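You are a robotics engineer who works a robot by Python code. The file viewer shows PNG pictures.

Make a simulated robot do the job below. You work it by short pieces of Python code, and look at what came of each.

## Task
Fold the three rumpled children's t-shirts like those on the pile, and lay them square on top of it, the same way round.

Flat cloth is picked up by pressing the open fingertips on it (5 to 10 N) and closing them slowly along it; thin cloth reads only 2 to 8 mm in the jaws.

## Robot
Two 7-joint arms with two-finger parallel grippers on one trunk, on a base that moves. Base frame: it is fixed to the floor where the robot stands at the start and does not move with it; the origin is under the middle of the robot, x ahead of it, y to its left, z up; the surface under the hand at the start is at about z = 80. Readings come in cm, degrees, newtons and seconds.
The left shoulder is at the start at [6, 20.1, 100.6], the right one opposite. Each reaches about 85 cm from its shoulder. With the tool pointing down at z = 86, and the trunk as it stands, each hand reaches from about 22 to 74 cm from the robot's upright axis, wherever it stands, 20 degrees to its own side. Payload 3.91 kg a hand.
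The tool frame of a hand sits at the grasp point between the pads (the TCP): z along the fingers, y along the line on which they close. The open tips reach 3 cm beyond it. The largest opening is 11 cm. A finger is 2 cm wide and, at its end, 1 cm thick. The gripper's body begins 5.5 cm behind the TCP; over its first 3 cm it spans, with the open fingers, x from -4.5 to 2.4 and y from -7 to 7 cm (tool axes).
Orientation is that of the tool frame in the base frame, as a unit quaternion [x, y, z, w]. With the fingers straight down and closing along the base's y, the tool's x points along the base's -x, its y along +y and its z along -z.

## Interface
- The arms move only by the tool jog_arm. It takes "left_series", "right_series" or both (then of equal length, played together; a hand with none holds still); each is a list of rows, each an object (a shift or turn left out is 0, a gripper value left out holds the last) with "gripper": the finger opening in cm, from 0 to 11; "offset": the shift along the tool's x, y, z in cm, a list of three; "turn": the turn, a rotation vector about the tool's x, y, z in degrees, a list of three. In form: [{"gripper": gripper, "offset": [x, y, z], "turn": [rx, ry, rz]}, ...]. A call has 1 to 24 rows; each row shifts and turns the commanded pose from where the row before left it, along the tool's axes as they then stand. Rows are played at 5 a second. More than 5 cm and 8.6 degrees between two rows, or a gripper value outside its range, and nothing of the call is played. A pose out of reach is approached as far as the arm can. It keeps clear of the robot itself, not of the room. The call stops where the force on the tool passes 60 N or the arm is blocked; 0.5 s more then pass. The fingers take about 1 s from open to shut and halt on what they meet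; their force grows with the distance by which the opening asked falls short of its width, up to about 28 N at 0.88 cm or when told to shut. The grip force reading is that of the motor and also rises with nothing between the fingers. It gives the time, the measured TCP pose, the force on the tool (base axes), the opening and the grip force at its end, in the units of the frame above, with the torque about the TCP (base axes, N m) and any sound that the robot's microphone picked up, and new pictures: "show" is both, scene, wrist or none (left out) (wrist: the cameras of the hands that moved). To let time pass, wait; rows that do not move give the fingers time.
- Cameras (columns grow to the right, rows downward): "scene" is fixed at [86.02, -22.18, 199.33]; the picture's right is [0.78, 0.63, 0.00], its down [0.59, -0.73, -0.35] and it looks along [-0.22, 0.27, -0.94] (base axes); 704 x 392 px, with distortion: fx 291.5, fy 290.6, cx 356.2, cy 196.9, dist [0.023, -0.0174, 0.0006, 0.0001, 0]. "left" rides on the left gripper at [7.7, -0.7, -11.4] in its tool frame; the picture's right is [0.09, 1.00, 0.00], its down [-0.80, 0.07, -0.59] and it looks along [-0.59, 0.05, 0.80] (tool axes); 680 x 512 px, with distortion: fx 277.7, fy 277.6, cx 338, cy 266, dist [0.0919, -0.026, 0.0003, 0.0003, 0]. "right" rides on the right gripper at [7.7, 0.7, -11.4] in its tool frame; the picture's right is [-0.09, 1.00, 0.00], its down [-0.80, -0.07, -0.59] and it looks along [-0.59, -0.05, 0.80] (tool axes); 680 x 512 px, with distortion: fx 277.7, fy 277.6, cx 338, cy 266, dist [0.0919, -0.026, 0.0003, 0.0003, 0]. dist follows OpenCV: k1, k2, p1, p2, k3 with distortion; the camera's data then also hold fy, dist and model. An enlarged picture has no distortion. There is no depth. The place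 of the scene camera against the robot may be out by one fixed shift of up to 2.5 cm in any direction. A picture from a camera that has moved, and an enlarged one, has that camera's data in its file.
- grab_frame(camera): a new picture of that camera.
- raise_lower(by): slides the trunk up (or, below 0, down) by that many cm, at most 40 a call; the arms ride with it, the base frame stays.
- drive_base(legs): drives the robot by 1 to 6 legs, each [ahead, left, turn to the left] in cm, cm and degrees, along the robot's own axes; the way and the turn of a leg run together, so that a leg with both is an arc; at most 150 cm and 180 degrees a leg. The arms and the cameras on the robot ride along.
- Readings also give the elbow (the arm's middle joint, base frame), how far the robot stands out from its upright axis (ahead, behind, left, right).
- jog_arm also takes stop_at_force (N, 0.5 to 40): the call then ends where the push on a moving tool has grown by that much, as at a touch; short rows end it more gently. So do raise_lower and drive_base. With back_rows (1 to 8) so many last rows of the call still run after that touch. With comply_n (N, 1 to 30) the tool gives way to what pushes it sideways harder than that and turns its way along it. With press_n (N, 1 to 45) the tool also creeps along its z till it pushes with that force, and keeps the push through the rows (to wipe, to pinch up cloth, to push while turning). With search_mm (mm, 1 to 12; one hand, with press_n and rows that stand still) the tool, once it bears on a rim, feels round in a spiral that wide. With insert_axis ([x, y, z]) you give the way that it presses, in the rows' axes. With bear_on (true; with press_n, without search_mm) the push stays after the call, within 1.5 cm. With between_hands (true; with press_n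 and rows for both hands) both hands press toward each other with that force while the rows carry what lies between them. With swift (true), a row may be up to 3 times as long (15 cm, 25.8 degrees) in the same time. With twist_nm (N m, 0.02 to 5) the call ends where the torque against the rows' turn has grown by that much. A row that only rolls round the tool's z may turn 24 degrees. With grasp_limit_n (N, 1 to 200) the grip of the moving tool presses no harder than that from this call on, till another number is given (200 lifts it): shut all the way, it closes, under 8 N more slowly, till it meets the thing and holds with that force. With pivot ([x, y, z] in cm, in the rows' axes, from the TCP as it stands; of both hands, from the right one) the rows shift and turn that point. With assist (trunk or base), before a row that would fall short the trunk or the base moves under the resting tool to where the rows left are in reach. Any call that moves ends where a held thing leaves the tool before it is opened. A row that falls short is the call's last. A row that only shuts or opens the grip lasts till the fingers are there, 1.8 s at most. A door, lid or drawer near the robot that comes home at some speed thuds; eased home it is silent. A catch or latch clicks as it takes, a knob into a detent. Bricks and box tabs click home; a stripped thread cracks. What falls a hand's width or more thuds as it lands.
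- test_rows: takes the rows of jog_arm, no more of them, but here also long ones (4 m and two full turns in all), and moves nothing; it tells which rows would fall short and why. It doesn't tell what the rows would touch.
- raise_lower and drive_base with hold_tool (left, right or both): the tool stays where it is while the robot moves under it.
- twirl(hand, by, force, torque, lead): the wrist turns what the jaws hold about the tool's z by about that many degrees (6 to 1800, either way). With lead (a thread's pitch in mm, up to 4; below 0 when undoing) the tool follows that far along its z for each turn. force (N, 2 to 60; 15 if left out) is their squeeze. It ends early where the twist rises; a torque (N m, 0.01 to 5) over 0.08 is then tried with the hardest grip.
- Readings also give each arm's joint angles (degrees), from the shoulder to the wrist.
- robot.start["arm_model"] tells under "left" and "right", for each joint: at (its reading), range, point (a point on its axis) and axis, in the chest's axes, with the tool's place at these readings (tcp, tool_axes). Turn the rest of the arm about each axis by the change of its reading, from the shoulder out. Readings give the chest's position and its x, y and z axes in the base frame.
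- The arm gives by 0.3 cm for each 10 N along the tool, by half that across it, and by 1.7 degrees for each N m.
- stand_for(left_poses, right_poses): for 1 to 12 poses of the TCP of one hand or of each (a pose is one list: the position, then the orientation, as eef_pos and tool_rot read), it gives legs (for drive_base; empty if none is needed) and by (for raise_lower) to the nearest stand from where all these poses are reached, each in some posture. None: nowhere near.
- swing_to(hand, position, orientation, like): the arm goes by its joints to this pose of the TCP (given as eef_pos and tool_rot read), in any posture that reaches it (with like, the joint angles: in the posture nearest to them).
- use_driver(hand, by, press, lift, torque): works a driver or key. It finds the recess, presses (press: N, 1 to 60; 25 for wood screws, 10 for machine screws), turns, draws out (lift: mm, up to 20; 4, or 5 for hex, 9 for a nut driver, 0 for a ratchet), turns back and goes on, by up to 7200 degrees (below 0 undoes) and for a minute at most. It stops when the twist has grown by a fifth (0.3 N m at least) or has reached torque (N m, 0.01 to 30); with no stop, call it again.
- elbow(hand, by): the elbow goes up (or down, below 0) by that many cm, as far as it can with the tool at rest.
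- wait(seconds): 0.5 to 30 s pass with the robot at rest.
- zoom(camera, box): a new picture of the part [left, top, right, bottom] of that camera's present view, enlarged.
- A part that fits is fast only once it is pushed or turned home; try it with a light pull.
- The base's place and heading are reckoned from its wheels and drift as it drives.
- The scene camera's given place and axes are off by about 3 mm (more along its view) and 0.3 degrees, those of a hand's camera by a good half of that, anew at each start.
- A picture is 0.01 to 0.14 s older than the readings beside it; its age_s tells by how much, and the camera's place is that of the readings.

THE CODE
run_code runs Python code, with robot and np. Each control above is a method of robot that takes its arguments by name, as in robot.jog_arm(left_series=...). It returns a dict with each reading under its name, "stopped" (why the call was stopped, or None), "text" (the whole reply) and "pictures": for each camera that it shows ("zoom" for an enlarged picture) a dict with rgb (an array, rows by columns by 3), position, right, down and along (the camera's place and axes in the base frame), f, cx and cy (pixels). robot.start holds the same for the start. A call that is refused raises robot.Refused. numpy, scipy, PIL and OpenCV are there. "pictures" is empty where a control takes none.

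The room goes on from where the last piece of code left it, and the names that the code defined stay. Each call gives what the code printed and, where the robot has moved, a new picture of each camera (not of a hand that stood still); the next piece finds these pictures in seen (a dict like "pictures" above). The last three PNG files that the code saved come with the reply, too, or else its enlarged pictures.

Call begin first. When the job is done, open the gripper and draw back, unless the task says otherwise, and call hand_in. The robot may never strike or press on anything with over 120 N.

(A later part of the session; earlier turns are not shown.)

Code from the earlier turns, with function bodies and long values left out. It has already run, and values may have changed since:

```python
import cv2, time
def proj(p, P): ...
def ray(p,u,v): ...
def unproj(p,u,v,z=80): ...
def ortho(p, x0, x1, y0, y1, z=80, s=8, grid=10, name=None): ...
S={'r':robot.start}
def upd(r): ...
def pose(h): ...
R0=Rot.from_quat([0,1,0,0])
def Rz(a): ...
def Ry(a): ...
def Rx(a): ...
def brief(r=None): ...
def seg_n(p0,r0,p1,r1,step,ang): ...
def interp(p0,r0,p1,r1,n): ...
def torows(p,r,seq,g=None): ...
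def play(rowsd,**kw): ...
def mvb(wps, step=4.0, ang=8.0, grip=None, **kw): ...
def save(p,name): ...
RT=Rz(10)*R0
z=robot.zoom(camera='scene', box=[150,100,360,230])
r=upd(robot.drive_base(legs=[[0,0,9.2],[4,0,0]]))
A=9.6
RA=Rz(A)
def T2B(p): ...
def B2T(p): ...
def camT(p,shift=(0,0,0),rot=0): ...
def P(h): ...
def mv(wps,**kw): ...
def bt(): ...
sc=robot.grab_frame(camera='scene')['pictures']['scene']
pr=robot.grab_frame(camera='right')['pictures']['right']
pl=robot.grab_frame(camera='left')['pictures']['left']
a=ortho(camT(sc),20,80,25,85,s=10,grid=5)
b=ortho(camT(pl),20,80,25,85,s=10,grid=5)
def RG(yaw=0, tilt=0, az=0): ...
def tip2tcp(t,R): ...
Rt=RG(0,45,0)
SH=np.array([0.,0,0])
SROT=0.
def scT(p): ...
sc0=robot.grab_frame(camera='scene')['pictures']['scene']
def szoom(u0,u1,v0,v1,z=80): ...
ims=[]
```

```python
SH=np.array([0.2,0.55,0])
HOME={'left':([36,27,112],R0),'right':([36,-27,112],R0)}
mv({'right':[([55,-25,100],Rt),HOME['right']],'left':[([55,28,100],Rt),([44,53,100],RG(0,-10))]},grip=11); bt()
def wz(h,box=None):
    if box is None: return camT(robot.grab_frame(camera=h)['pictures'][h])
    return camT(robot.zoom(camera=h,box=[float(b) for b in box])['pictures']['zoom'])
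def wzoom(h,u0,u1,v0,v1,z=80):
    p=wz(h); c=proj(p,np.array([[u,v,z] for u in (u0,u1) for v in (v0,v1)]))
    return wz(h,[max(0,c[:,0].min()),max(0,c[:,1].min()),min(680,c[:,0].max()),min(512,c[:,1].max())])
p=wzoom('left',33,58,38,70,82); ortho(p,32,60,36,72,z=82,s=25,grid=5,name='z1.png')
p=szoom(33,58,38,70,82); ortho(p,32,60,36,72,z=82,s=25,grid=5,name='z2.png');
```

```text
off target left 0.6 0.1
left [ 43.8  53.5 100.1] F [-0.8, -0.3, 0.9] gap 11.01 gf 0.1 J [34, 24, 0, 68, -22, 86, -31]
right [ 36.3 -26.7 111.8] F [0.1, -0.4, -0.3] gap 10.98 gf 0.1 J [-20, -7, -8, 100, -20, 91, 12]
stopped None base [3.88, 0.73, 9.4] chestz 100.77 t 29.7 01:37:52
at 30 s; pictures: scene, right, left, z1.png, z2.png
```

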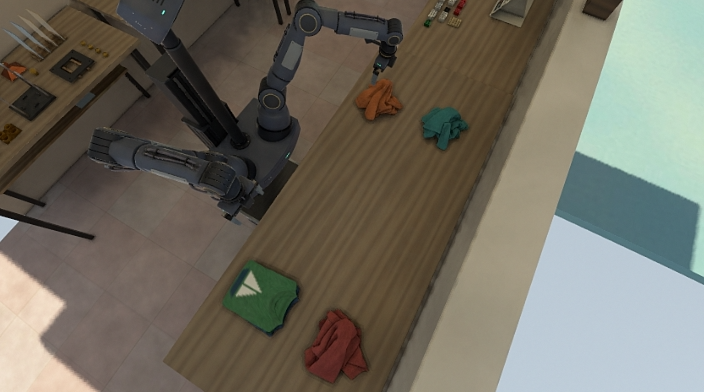

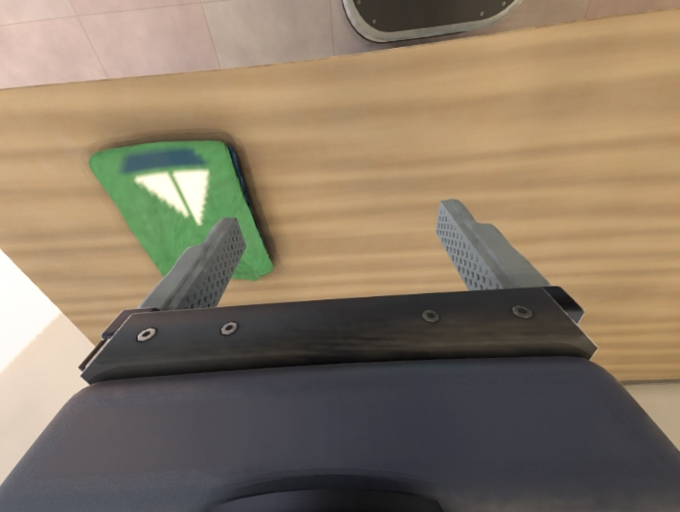

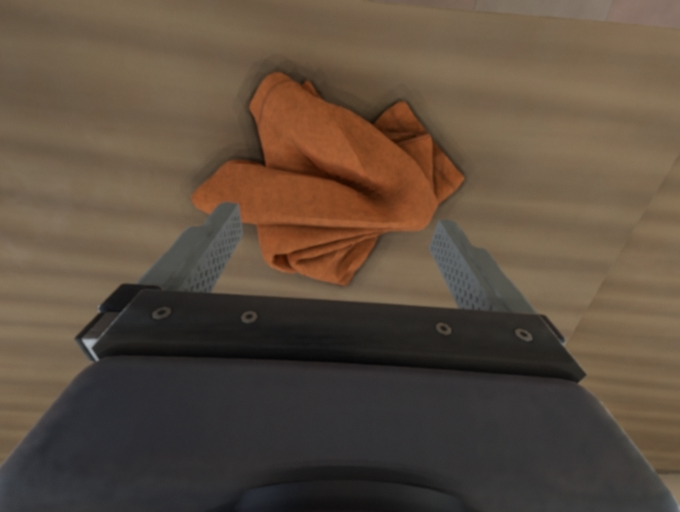

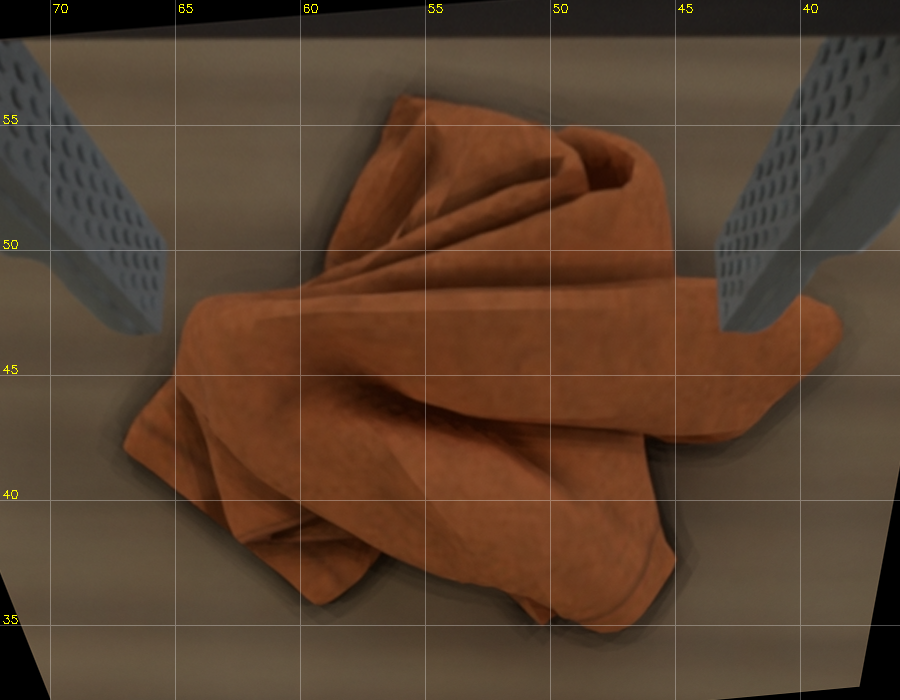

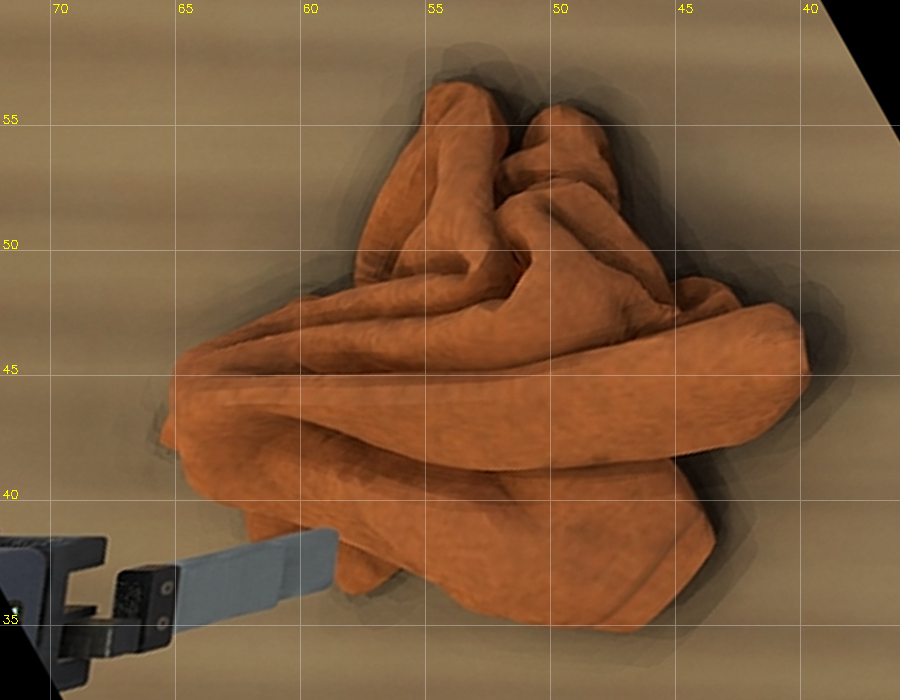

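```python
def grip(gs,n=4,**kw):
    return play({h:[{'gripper':float(g)}]*n for h,g in gs.items()},**kw)
def touch(h,maxd=4.0,f=3.0):
    p,R=pose(h); d=R.inv().apply([0,0,-0.4])
    n=int(np.ceil(maxd/0.4))
    r=upd(robot.jog_arm(**{h+'_series':[{'offset':[float(x) for x in d]}]*n},stop_at_force=f))
    return r
def closepress(h,gap,f=7,n=8):
    rows=[{'gripper':float(gap)}]*3+[{'gripper':float(g)} for g in np.linspace(gap,0,n+1)[1:]]+[{'gripper':0.}]*2
    p,R=pose(h); d=R.inv().apply([0,0,-1.])
    kw={}
    if d[2]<0.995: kw['insert_axis']=[float(x) for x in d]
    return play({h:rows},press_n=f,**kw)
def pinch(h,u,v,R,gap=4,zs=82.0,f=7,hover=90):
    mv({h:[(tip2tcp([u,v,hover],R),R)]},grip=gap)
    mv({h:[(tip2tcp([u,v,zs],R),R)]},step=2.5,grip=gap)
    r=touch(h,zs-79.4); p,Rr=P(h); print(h,'touch tip',np.round(p+Rr.apply([0,0,3]),2),r['stopped'] is not None)
    r=closepress(h,gap,f); p,Rr=P(h); print(h,'closed tip',np.round(p+Rr.apply([0,0,3]),2),'gap',r[h+'_finger_gap'],'F',r[h+'_ft_force'])
t0=time.time()
pinch('left',38,47.8,RG(61),gap=5,zs=84,hover=94)
mv({'left':[([39,47.8,95],None)]},step=2); bt(); print(time.time()-t0)
p=szoom(25,62,35,72,85); save(p,'z1.png')
```

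```text
left touch tip [37.93 47.71 80.63] True
left closed tip [37.95 47.69 80.61] gap 0.9 F [0.4, 0.3, 7.4]
left [39.2 48.  94.7] F [1.0, -0.4, 0.0] gap 0.85 gf 28.2 J [30, 11, -8, 98, -17, 60, 31]
right [ 36.4 -26.8 111.8] F [-0.5, -0.5, -0.2] gap 10.98 gf 0.0 J [-20, -7, -8, 100, -20, 91, 12]
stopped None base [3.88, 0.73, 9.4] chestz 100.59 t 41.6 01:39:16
56.894757986068726
at 42 s; pictures: scene, left, z1.png
```

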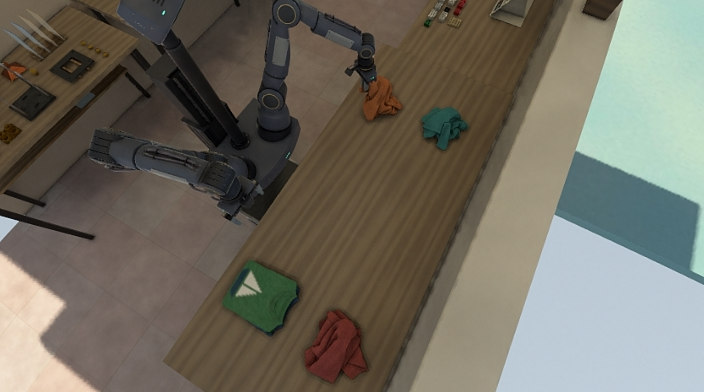

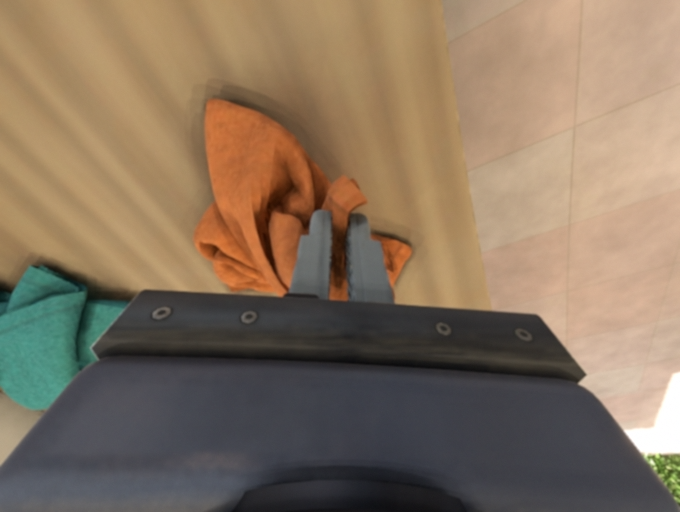

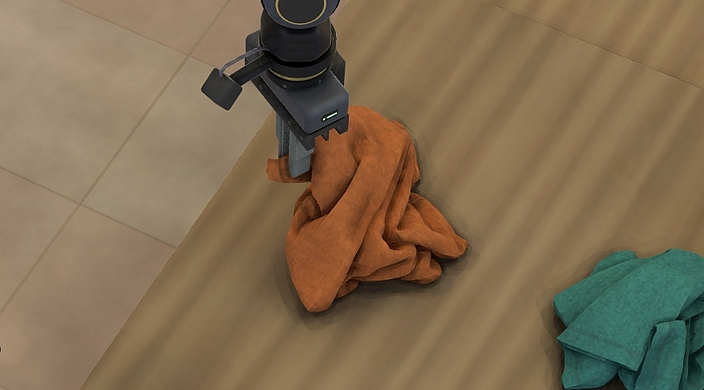

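```python
t0=time.time()
upd(robot.raise_lower(by=12))
mv({'left':[([47,48,122],RG(30,20,0)),([55,40,142],RG(0,55,0)),([58,10,148],RG(0,65,0))]},step=4); bt(); print(time.time()-t0)
p=szoom(40,75,-15,35,115); save(p,'z1.png')
```

```text
left [ 58.1   9.8 148.2] F [-1.0, -0.1, -0.4] gap 0.75 gf 26.6 J [-16, 15, 32, 67, -65, 64, 43]
right [ 36.5 -26.6 123.9] F [0.0, 2.0, 0.1] gap 10.98 gf 0.0 J [-20, -7, -8, 100, -20, 92, 12]
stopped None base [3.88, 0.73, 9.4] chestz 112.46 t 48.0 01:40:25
50.65334749221802
at 48 s; pictures: scene, right, left, z1.png
```

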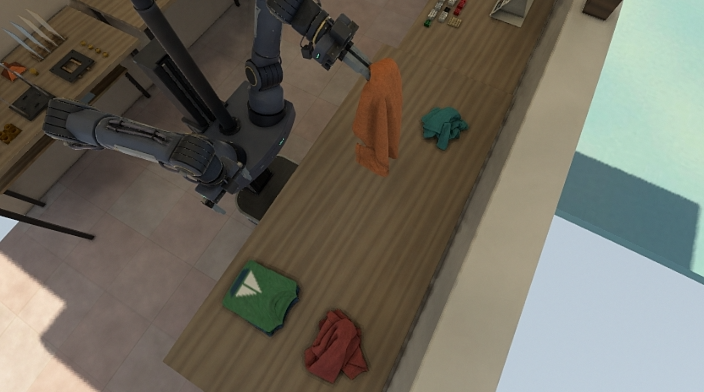

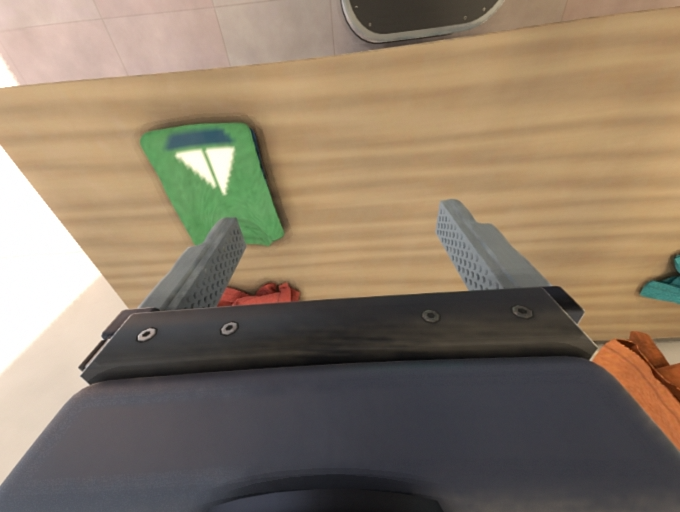

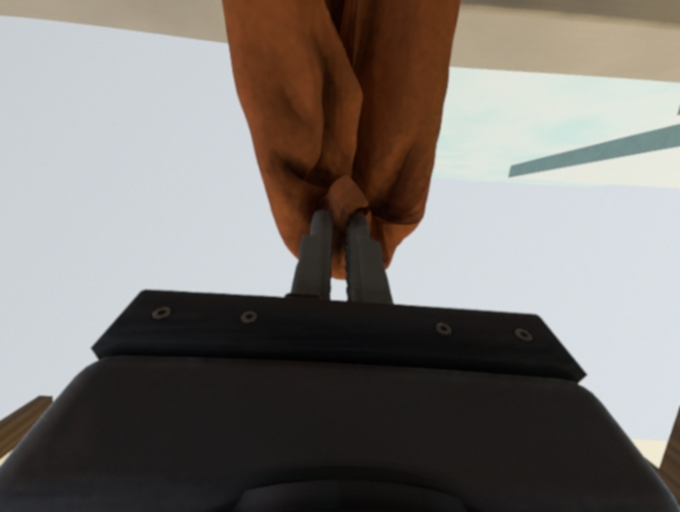

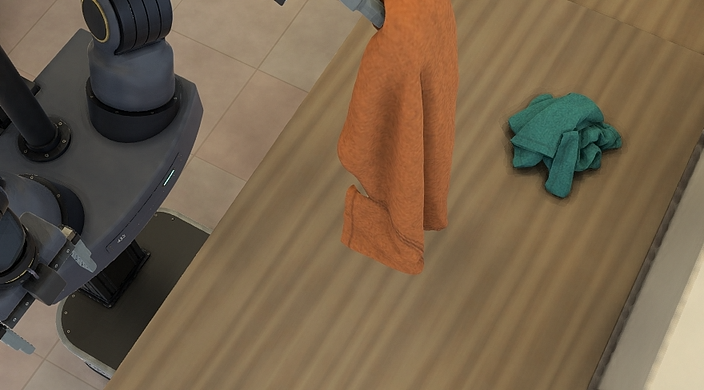

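```python
def RL(az,tilt): return RG(az,tilt,az)
mv({'right':[([48,-27,120],RL(60,70))]}); bt()
p=wz('right'); save(p['rgb'][::-1,::-1],'z1.png')
p=wz('right',[170,0,510,300]); save(p['rgb'][::-1,::-1],'z2.png')
```

```text
left [ 58.2   9.8 148.2] F [-0.3, 0.0, -0.6] gap 0.75 gf 26.3 J [-16, 14, 32, 68, -65, 64, 43]
right [ 47.9 -27.  120. ] F [0.1, 0.5, -0.3] gap 10.98 gf 0.0 J [-21, 13, -59, 105, 65, 82, -124]
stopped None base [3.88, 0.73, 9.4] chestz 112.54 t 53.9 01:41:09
at 54 s; pictures: scene, right, z1.png, z2.png
```

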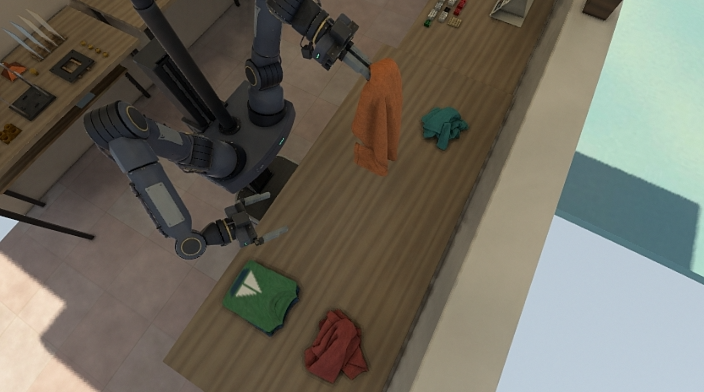

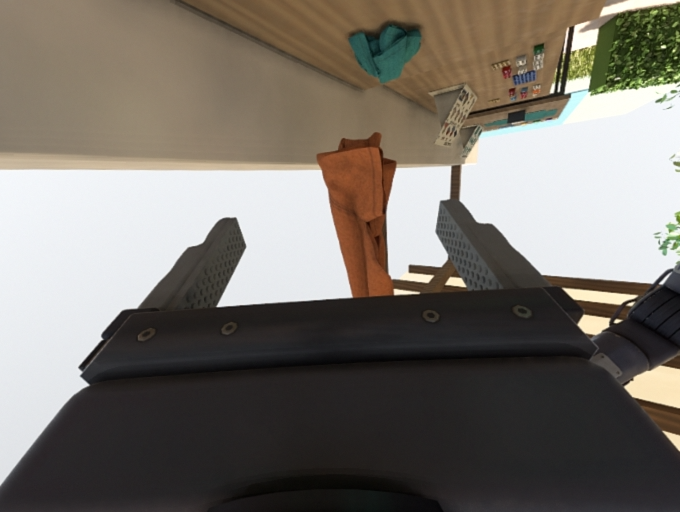

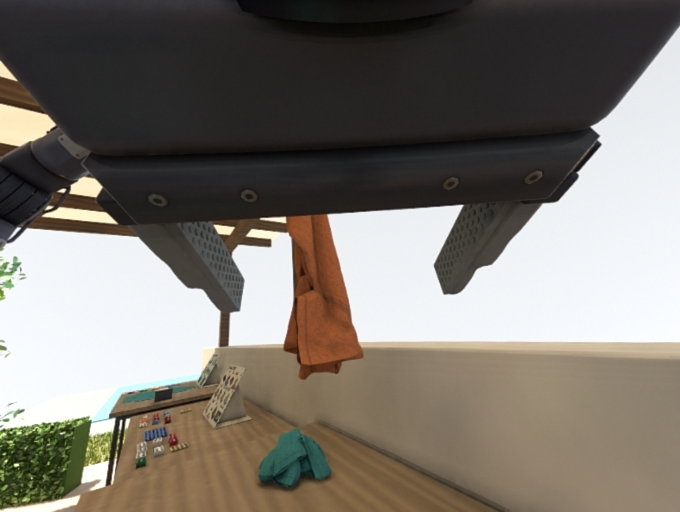

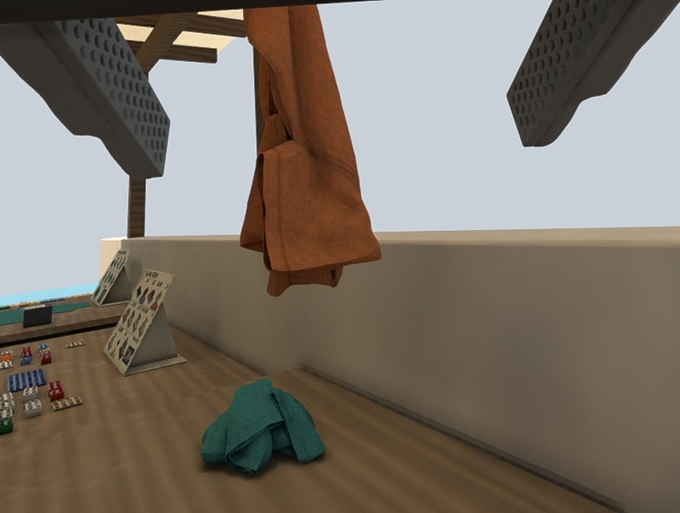

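```python
mv({'left':[([58,10,135],None)],'right':[([45,-30,128],RL(60,65))]}); bt()
p1=wz('right',[230,20,530,300]); save(p1['rgb'][::-1,::-1],'z1.png')
ps=szoom(48,72,-5,30,112); save(ps,'z2.png')
pl=wz('left'); 
```

```text
left [ 57.9   9.6 135. ] F [0.4, 0.1, -0.3] gap 0.75 gf 26.4 J [-12, 10, 26, 96, -76, 46, 66]
right [ 44.8 -29.9 128.2] F [0.9, 0.0, 0.3] gap 10.98 gf 0.0 J [-28, -3, -57, 96, 46, 81, -100]
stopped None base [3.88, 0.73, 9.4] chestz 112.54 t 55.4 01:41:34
at 56 s; pictures: scene, right, left, z1.png, z2.png
```

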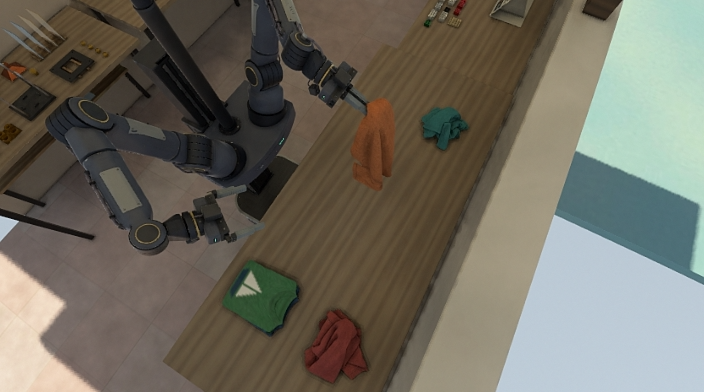

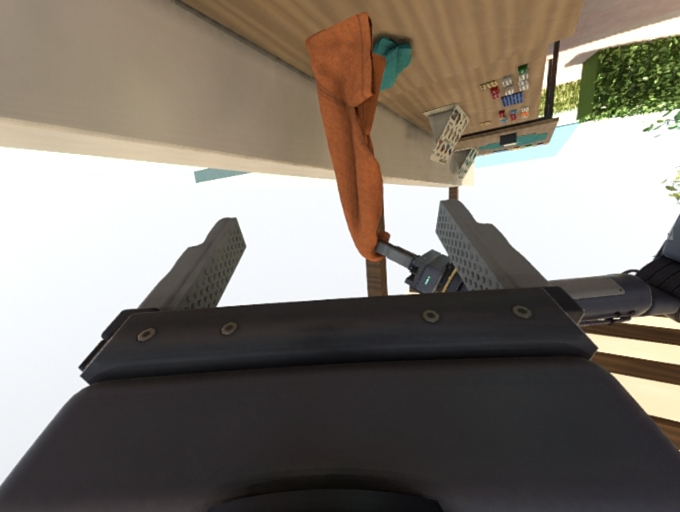

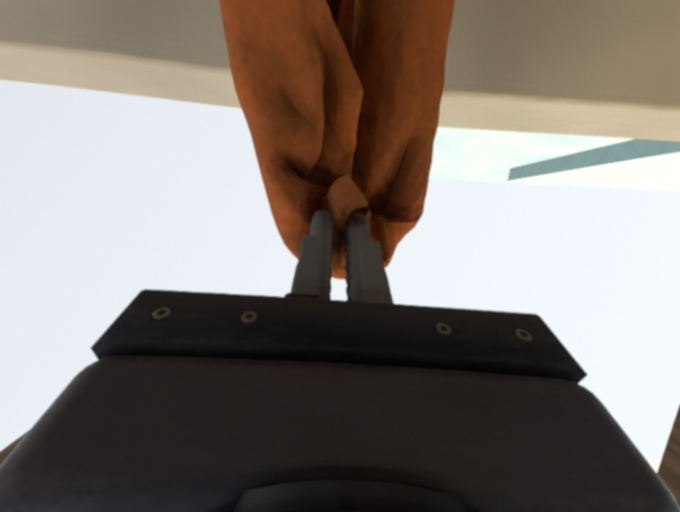

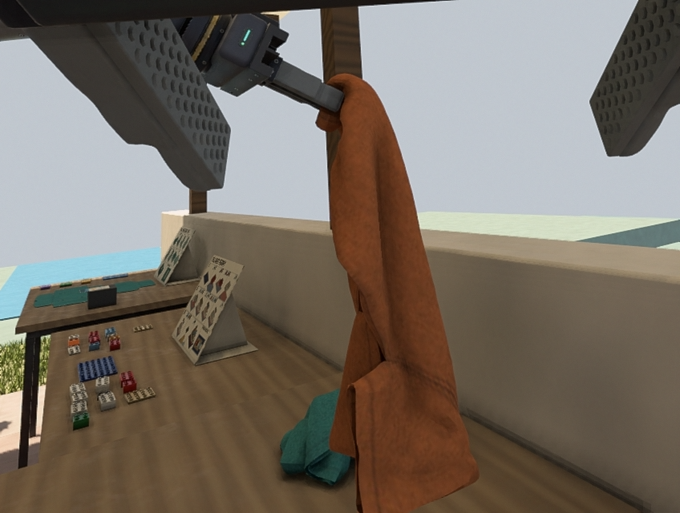

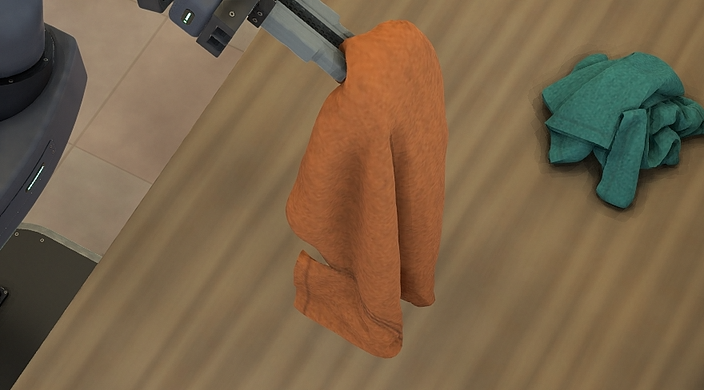

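```python
mv({'right':[([38,-32,120],RL(30,30)),([36,-30,112],R0)]})
mv({'left':[([46,4,130],RG(0,50,0)),([46,4,122],RG(0,45,0))]},step=3)
mv({'left':[([54,4,110],RG(0,45,0)),([74,4,90],RG(0,45,0)),([79,4,86],RG(0,45,0))]},step=3); bt()
def top(u0=28,u1=100,v0=-40,v1=40,s=11,name='top.png',z=80.5):
    p=szoom(u0,u1,v0,v1,z); S['top']=p
    return ortho(p,u0,u1,v0,v1,z=z,s=s,grid=5,name=name)
grip({'left':5},3)
mv({'left':[([76,4,100],None),([40,30,112],R0)]}); 
top(30,90,-25,35,s=15);
```

```text
left [79.3  4.2 86. ] F [0.9, 0.8, -1.3] gap 0.75 gf 26.4 J [-4, 82, 14, 53, -99, 29, 79]
right [ 36.3 -30.  111.7] F [0.2, -1.1, -0.1] gap 10.98 gf 0.0 J [-2, -4, -6, 116, -22, 67, 4]
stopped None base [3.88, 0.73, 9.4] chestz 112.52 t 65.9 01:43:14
at 71 s; pictures: scene, right, left, top.png
```

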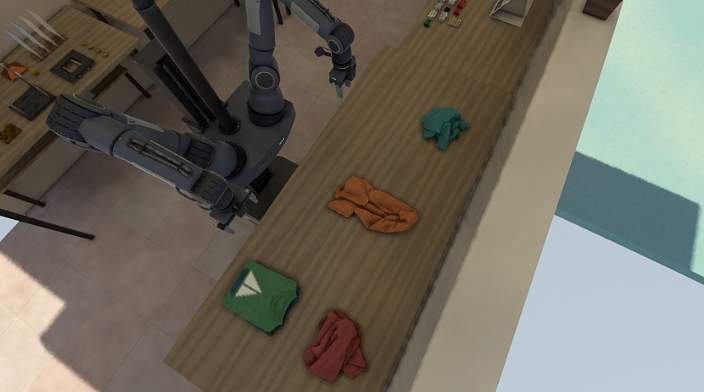

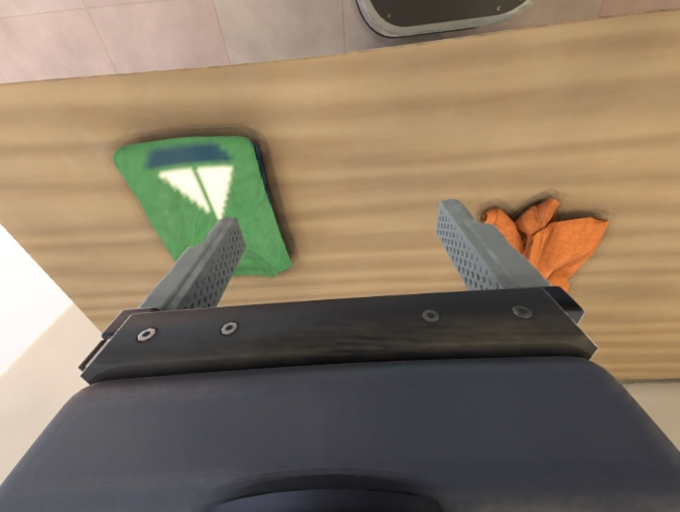

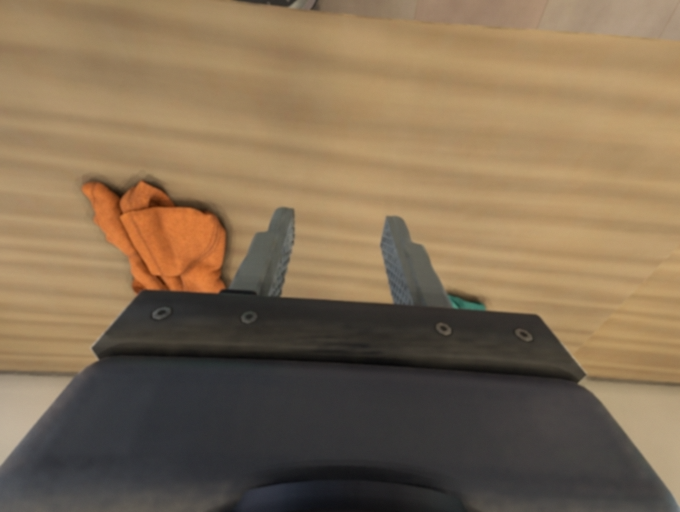

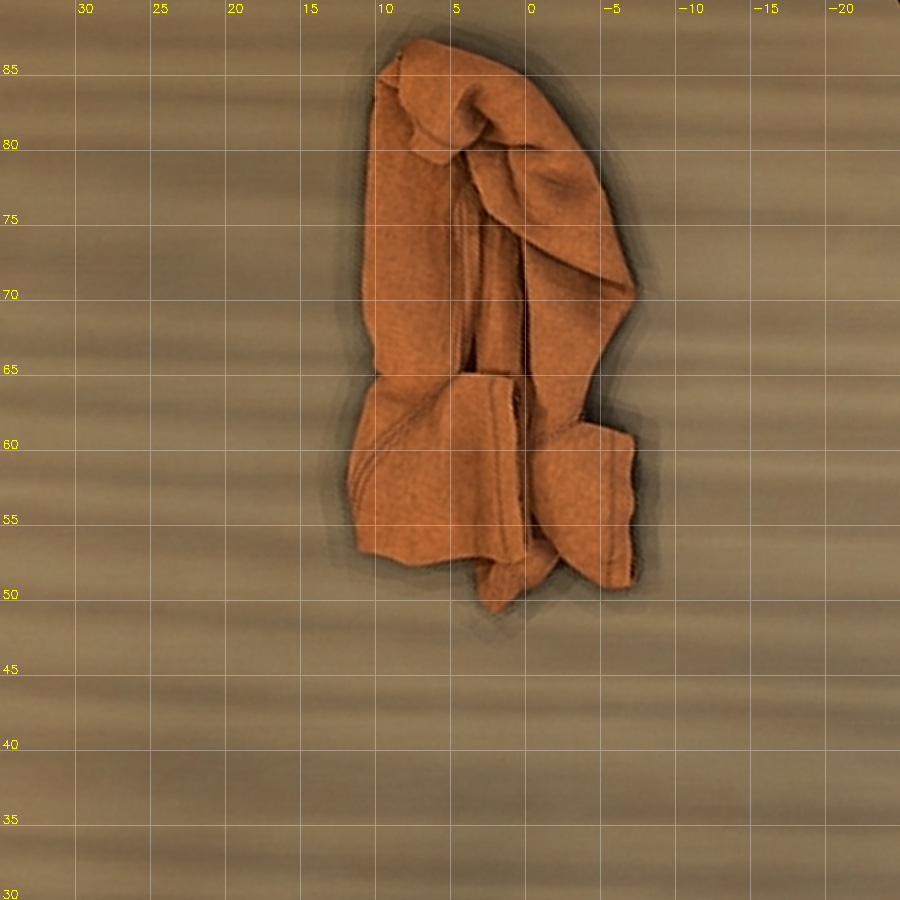

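```python
mv({'right':[([50,0,100],RG(0,0))]},grip=11)
p=wzoom('right',45,68,-12,16,81.5); ortho(p,44,68,-12,16,z=81.5,s=30,grid=2,name='z1.png');
```

```text
at 73 s; pictures: scene, right, z1.png
```

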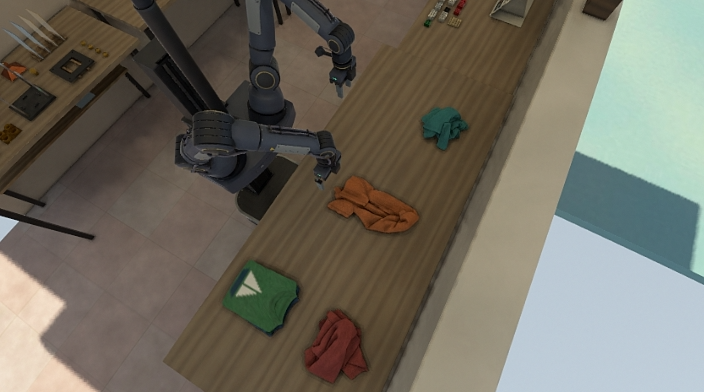

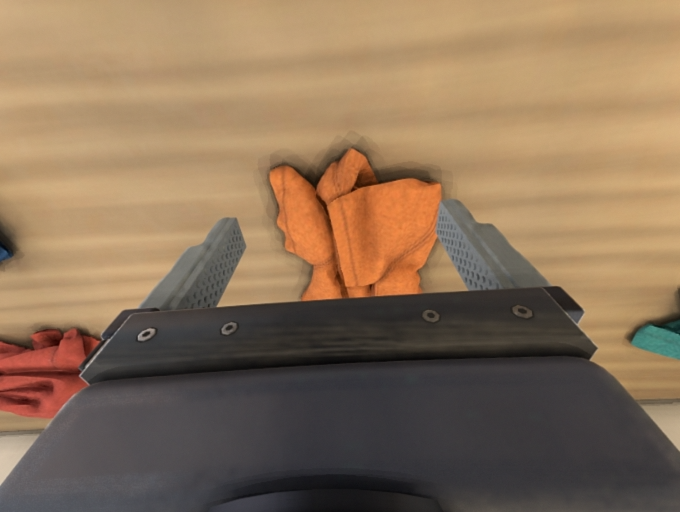

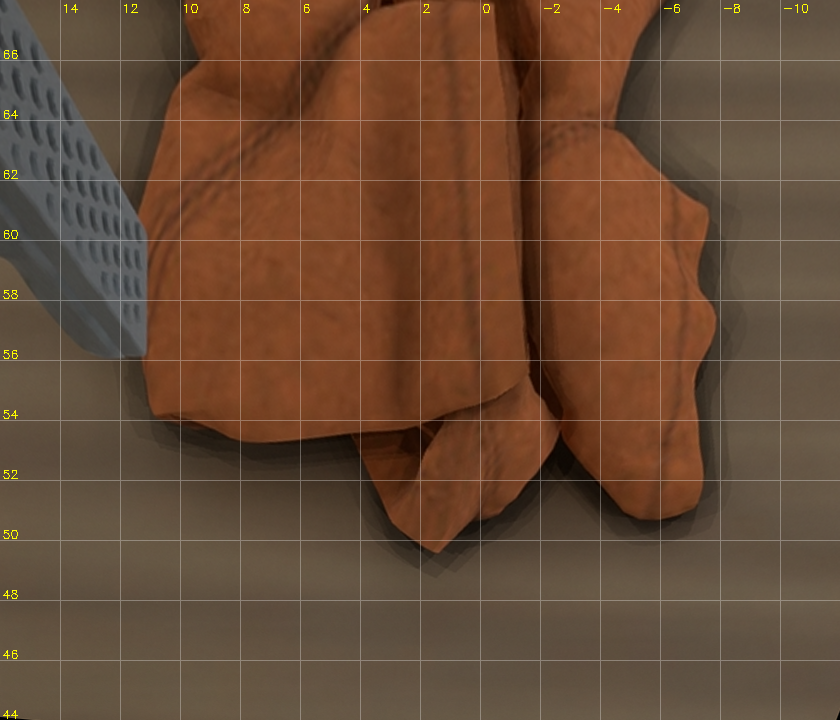

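```python
print(robot.test_rows(right_series=torows(*pose('right'),[(T2B([48,-25,100]),RA*RG(70)),(T2B([48,-22,92]),RA*RL(130,30))]))['text'])
mv({'right':[([48,-25,100],RG(70)),([48,-22,92],RL(130,30))]}); bt()
p=wz('right'); save(p['rgb'][::-1,::-1],'z1.png'); pch=p
```

```text
every row is in reach
left [ 39.6  30.  111.6] F [0.2, -0.8, 0.4] gap 5.02 gf 0.1 J [42, 1, 37, 112, -22, 67, 4]
right [ 48.2 -22.3  92. ] F [-0.5, 0.1, -0.2] gap 10.98 gf 0.0 J [34, 52, 33, 90, -26, 67, -120]
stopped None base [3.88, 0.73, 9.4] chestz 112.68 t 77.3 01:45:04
at 77 s; pictures: scene, right, z1.png
```

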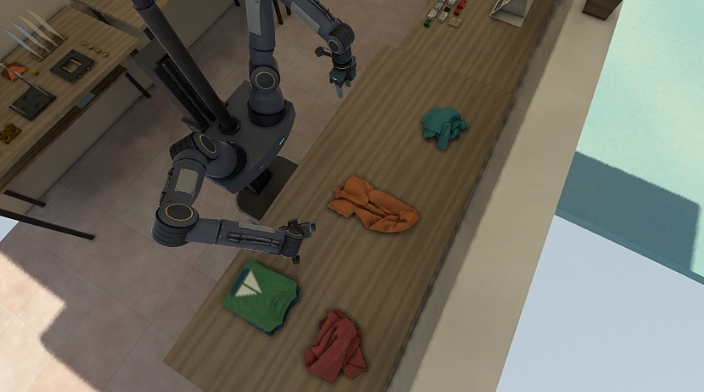

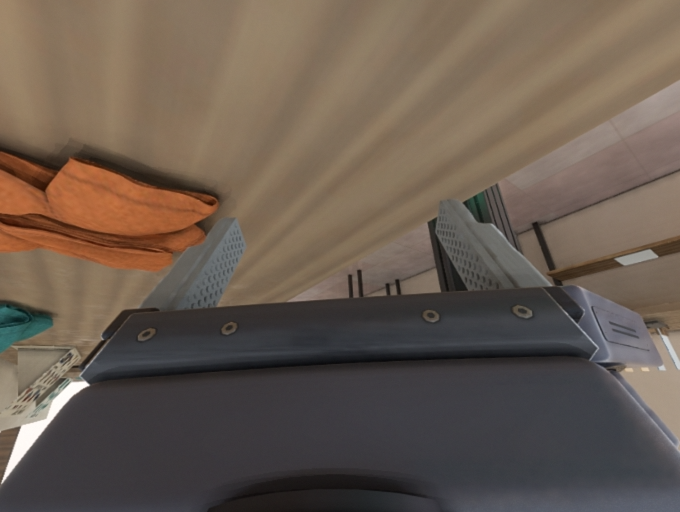

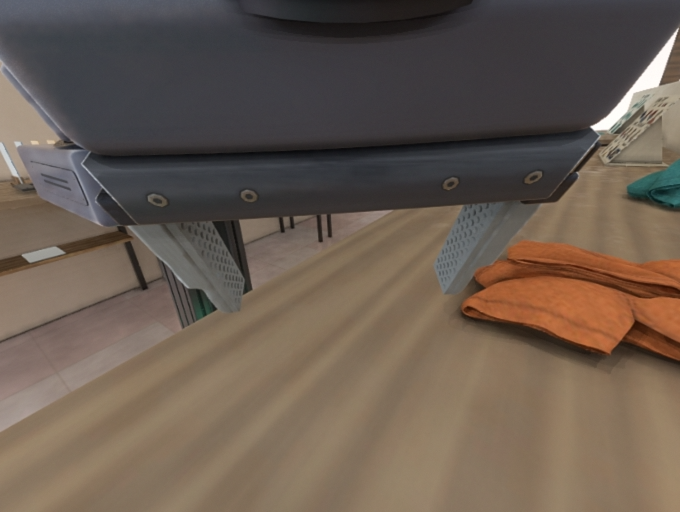

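```python
mv({'right':[([48,-24,98],RL(135,50))]}); bt()
p=wz('right'); im=p['rgb'].copy()
for u in (0,10,20):
    for z in (80,85,90):
        for v in (0,):
            q=proj(p,[u,v,z]); cv2.circle(im,(int(q[0]),int(q[1])),2,(255,0,0),-1)
for z in (80,85,90):
    q=proj(p,[20,-20,z]); cv2.circle(im,(int(q[0]),int(q[1])),2,(0,255,0),-1)
save(im[::-1,::-1],'z1.png')
```

```text
left [ 39.5  30.  111.6] F [0.7, -1.2, -0.3] gap 5.02 gf 0.0 J [42, 1, 37, 112, -22, 67, 4]
right [ 48.1 -24.   98.1] F [-1.1, 0.3, -1.0] gap 10.98 gf 0.1 J [37, 55, 37, 75, -15, 93, -128]
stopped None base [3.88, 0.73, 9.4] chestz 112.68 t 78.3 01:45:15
at 78 s; pictures: scene, right, z1.png
```

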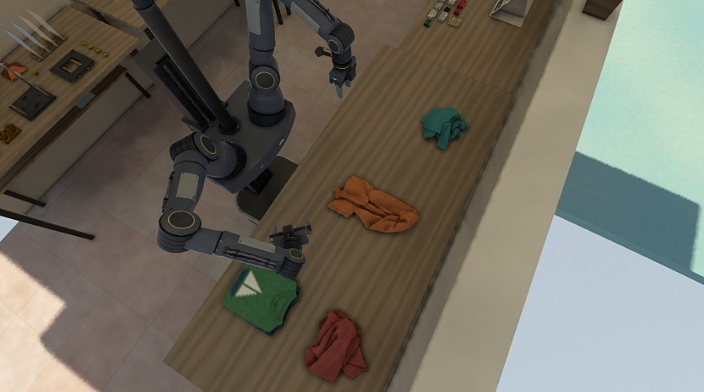

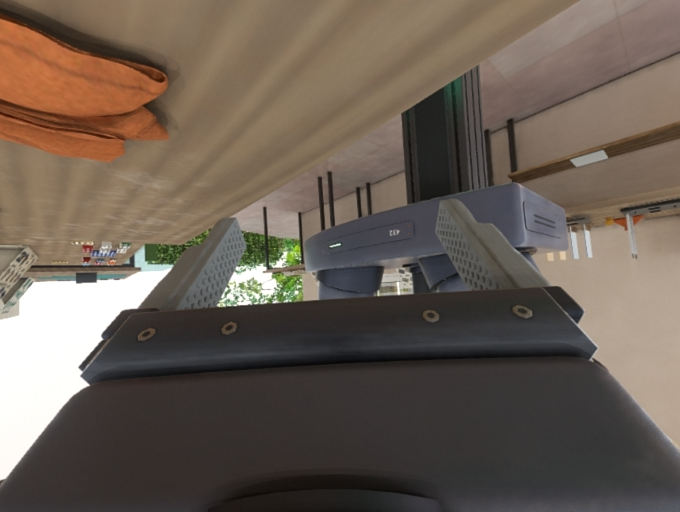

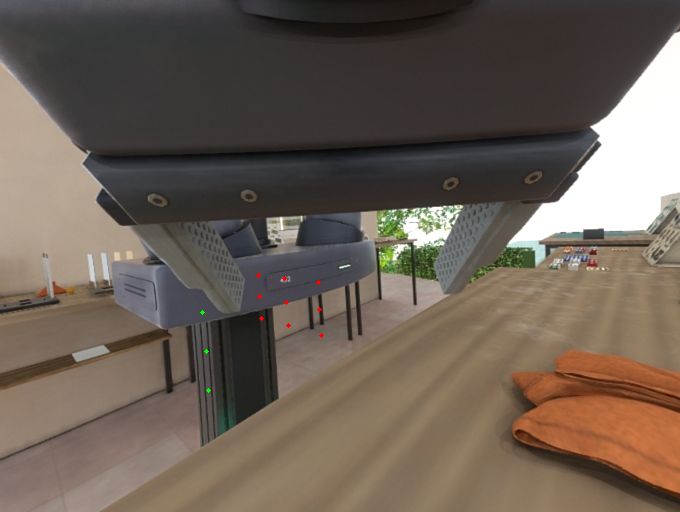

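```python
mv({'right':[([48,-25,102],RG(70)),([44,-25,104],R0)],'left':[(None,None),([44,25,104],R0)]},grip=0)
upd(robot.raise_lower(by=1))
upd(robot.drive_base(legs=[[10,0,0]])); bt()
def calview(vl=28,vr=-25,u=66):
    Rt=RG(0,45,0)
    mv({'right':[([u-4,vr,98],Rt),(tip2tcp([u,vr,83],Rt),Rt)],'left':[([u-4,vl,98],Rt),(tip2tcp([u,vl,83],Rt),Rt)]},grip=0); 
    upd(robot.wait(seconds=0.5)); ims=[]
    for h in ('left','right'):
        p,R=P(h); t=p+R.apply([-0.7,0,3]); print(h,t)
        pz=szoom(t[0]-7,t[0]+7,t[1]-7,t[1]+7,t[2])
        ims.append(ortho(pz,t[0]-5,t[0]+5,t[1]-5,t[1]+5,z=t[2],s=40,grid=1))
        cv2.circle(ims[-1],(200,200),3,(255,0,0),-1)
    save(np.hstack(ims),'z1.png')
calview(u=72)
```

```text
left [ 53.9  24.9 105. ] F [0.3, -0.4, -0.7] gap 0.0 gf 20.4 J [34, 20, 39, 112, -38, 60, 26]
right [ 53.9 -25.  104.9] F [0.2, -0.3, 0.1] gap 0.0 gf 22.5 J [5, 17, 6, 112, -27, 55, 17]
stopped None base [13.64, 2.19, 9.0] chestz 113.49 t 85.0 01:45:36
left [72.51464504 27.91247039 83.32734785]
right [ 72.53641154 -24.82552971  83.48880996]
at 89 s; pictures: scene, right, left, z1.png
```

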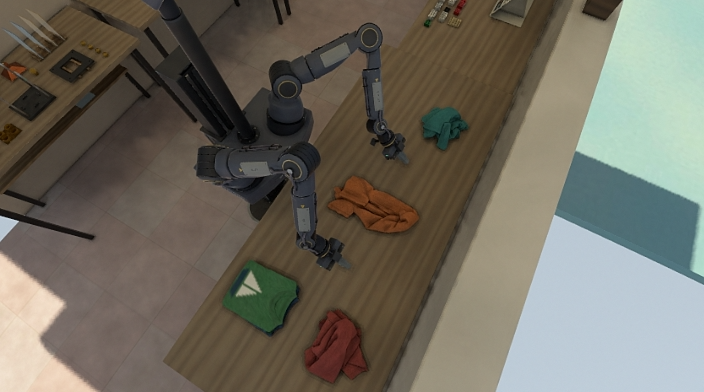

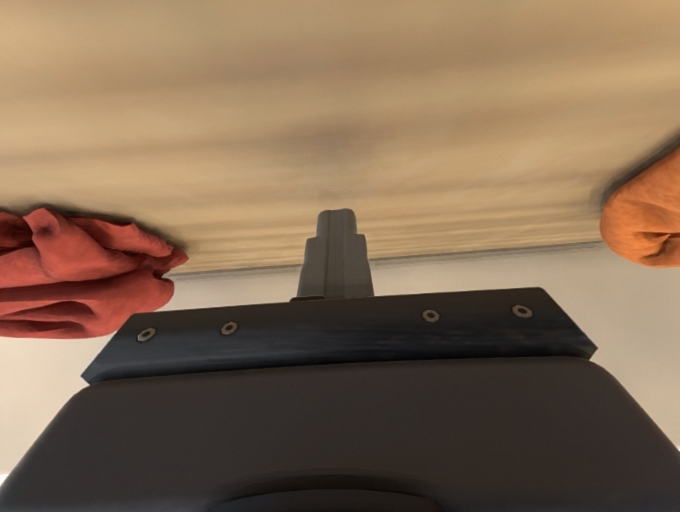

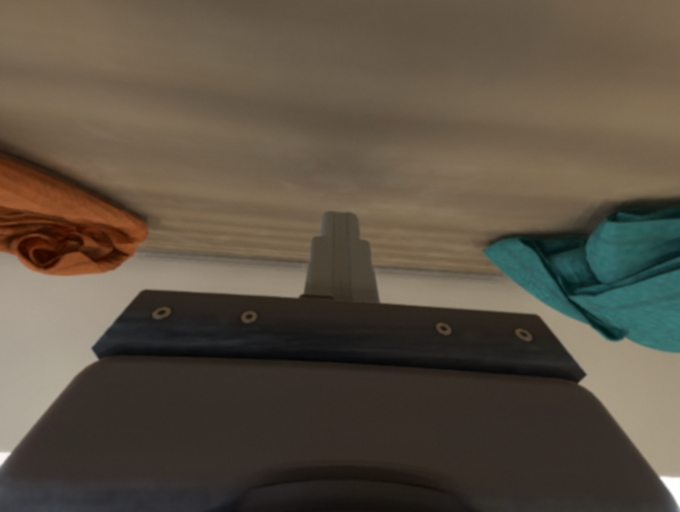

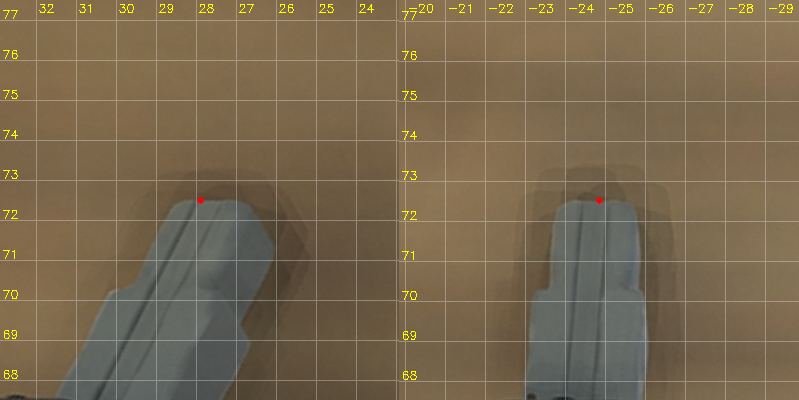

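```python
YL=RG(-90); YR=RG(90)
mv({'right':[([65,-25,97],RG(20,20)),([52.3,-12,95],YR)],'left':[([65,28,97],RG(-20,20)),([55,14,95],YL)]},grip=4); bt()
pinch('left',54.8,9.3,YL,gap=4.5,zs=84,hover=89)
pinch('right',52.3,-5.3,YR,gap=4.5,zs=83,hover=88)
mv({'right':[([52,-10,95],YR)],'left':[([54,12,95],YL)]},step=2.5); bt()
top(35,90,-28,28,s=14);
```

```text
left [55.1 14.1 94.9] F [-0.8, -0.2, -0.4] gap 4.01 gf 0.0 J [-51, 53, -55, 114, -145, -38, 69]
right [ 52.5 -12.2  95.1] F [0.2, 0.0, -0.2] gap 3.99 gf 0.0 J [-57, 53, -56, 117, -142, -38, 71]
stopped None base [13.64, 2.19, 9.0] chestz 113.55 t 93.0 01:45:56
STOPPED: stopped in row 1 (left hand): the arm was blocked (arm near the other arm); the commanded pose is now the measured one
  off target left 5.26 0.3
left touch tip [54.71  9.34 84.4 ] False
left closed tip [54.77  9.41 80.41] gap 0.0 F [1.0, 0.6, 9.2]
right touch tip [52.17 -5.4  81.94] False
right closed tip [52.18 -5.47 81.86] gap 4.51 F [-0.2, 0.0, 1.5]
left [54.3 12.  94.6] F [0.5, -0.5, -0.1] gap 0.0 gf 22.3 J [-54, 54, -55, 114, -142, -38, 71]
right [ 52.1 -10.   95.2] F [-0.3, 0.5, 0.7] gap 4.51 gf 0.1 J [-56, 50, -48, 117, -152, -35, 83]
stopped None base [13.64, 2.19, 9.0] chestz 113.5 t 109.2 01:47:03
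at 109 s; pictures: scene, right, left, top.png
```

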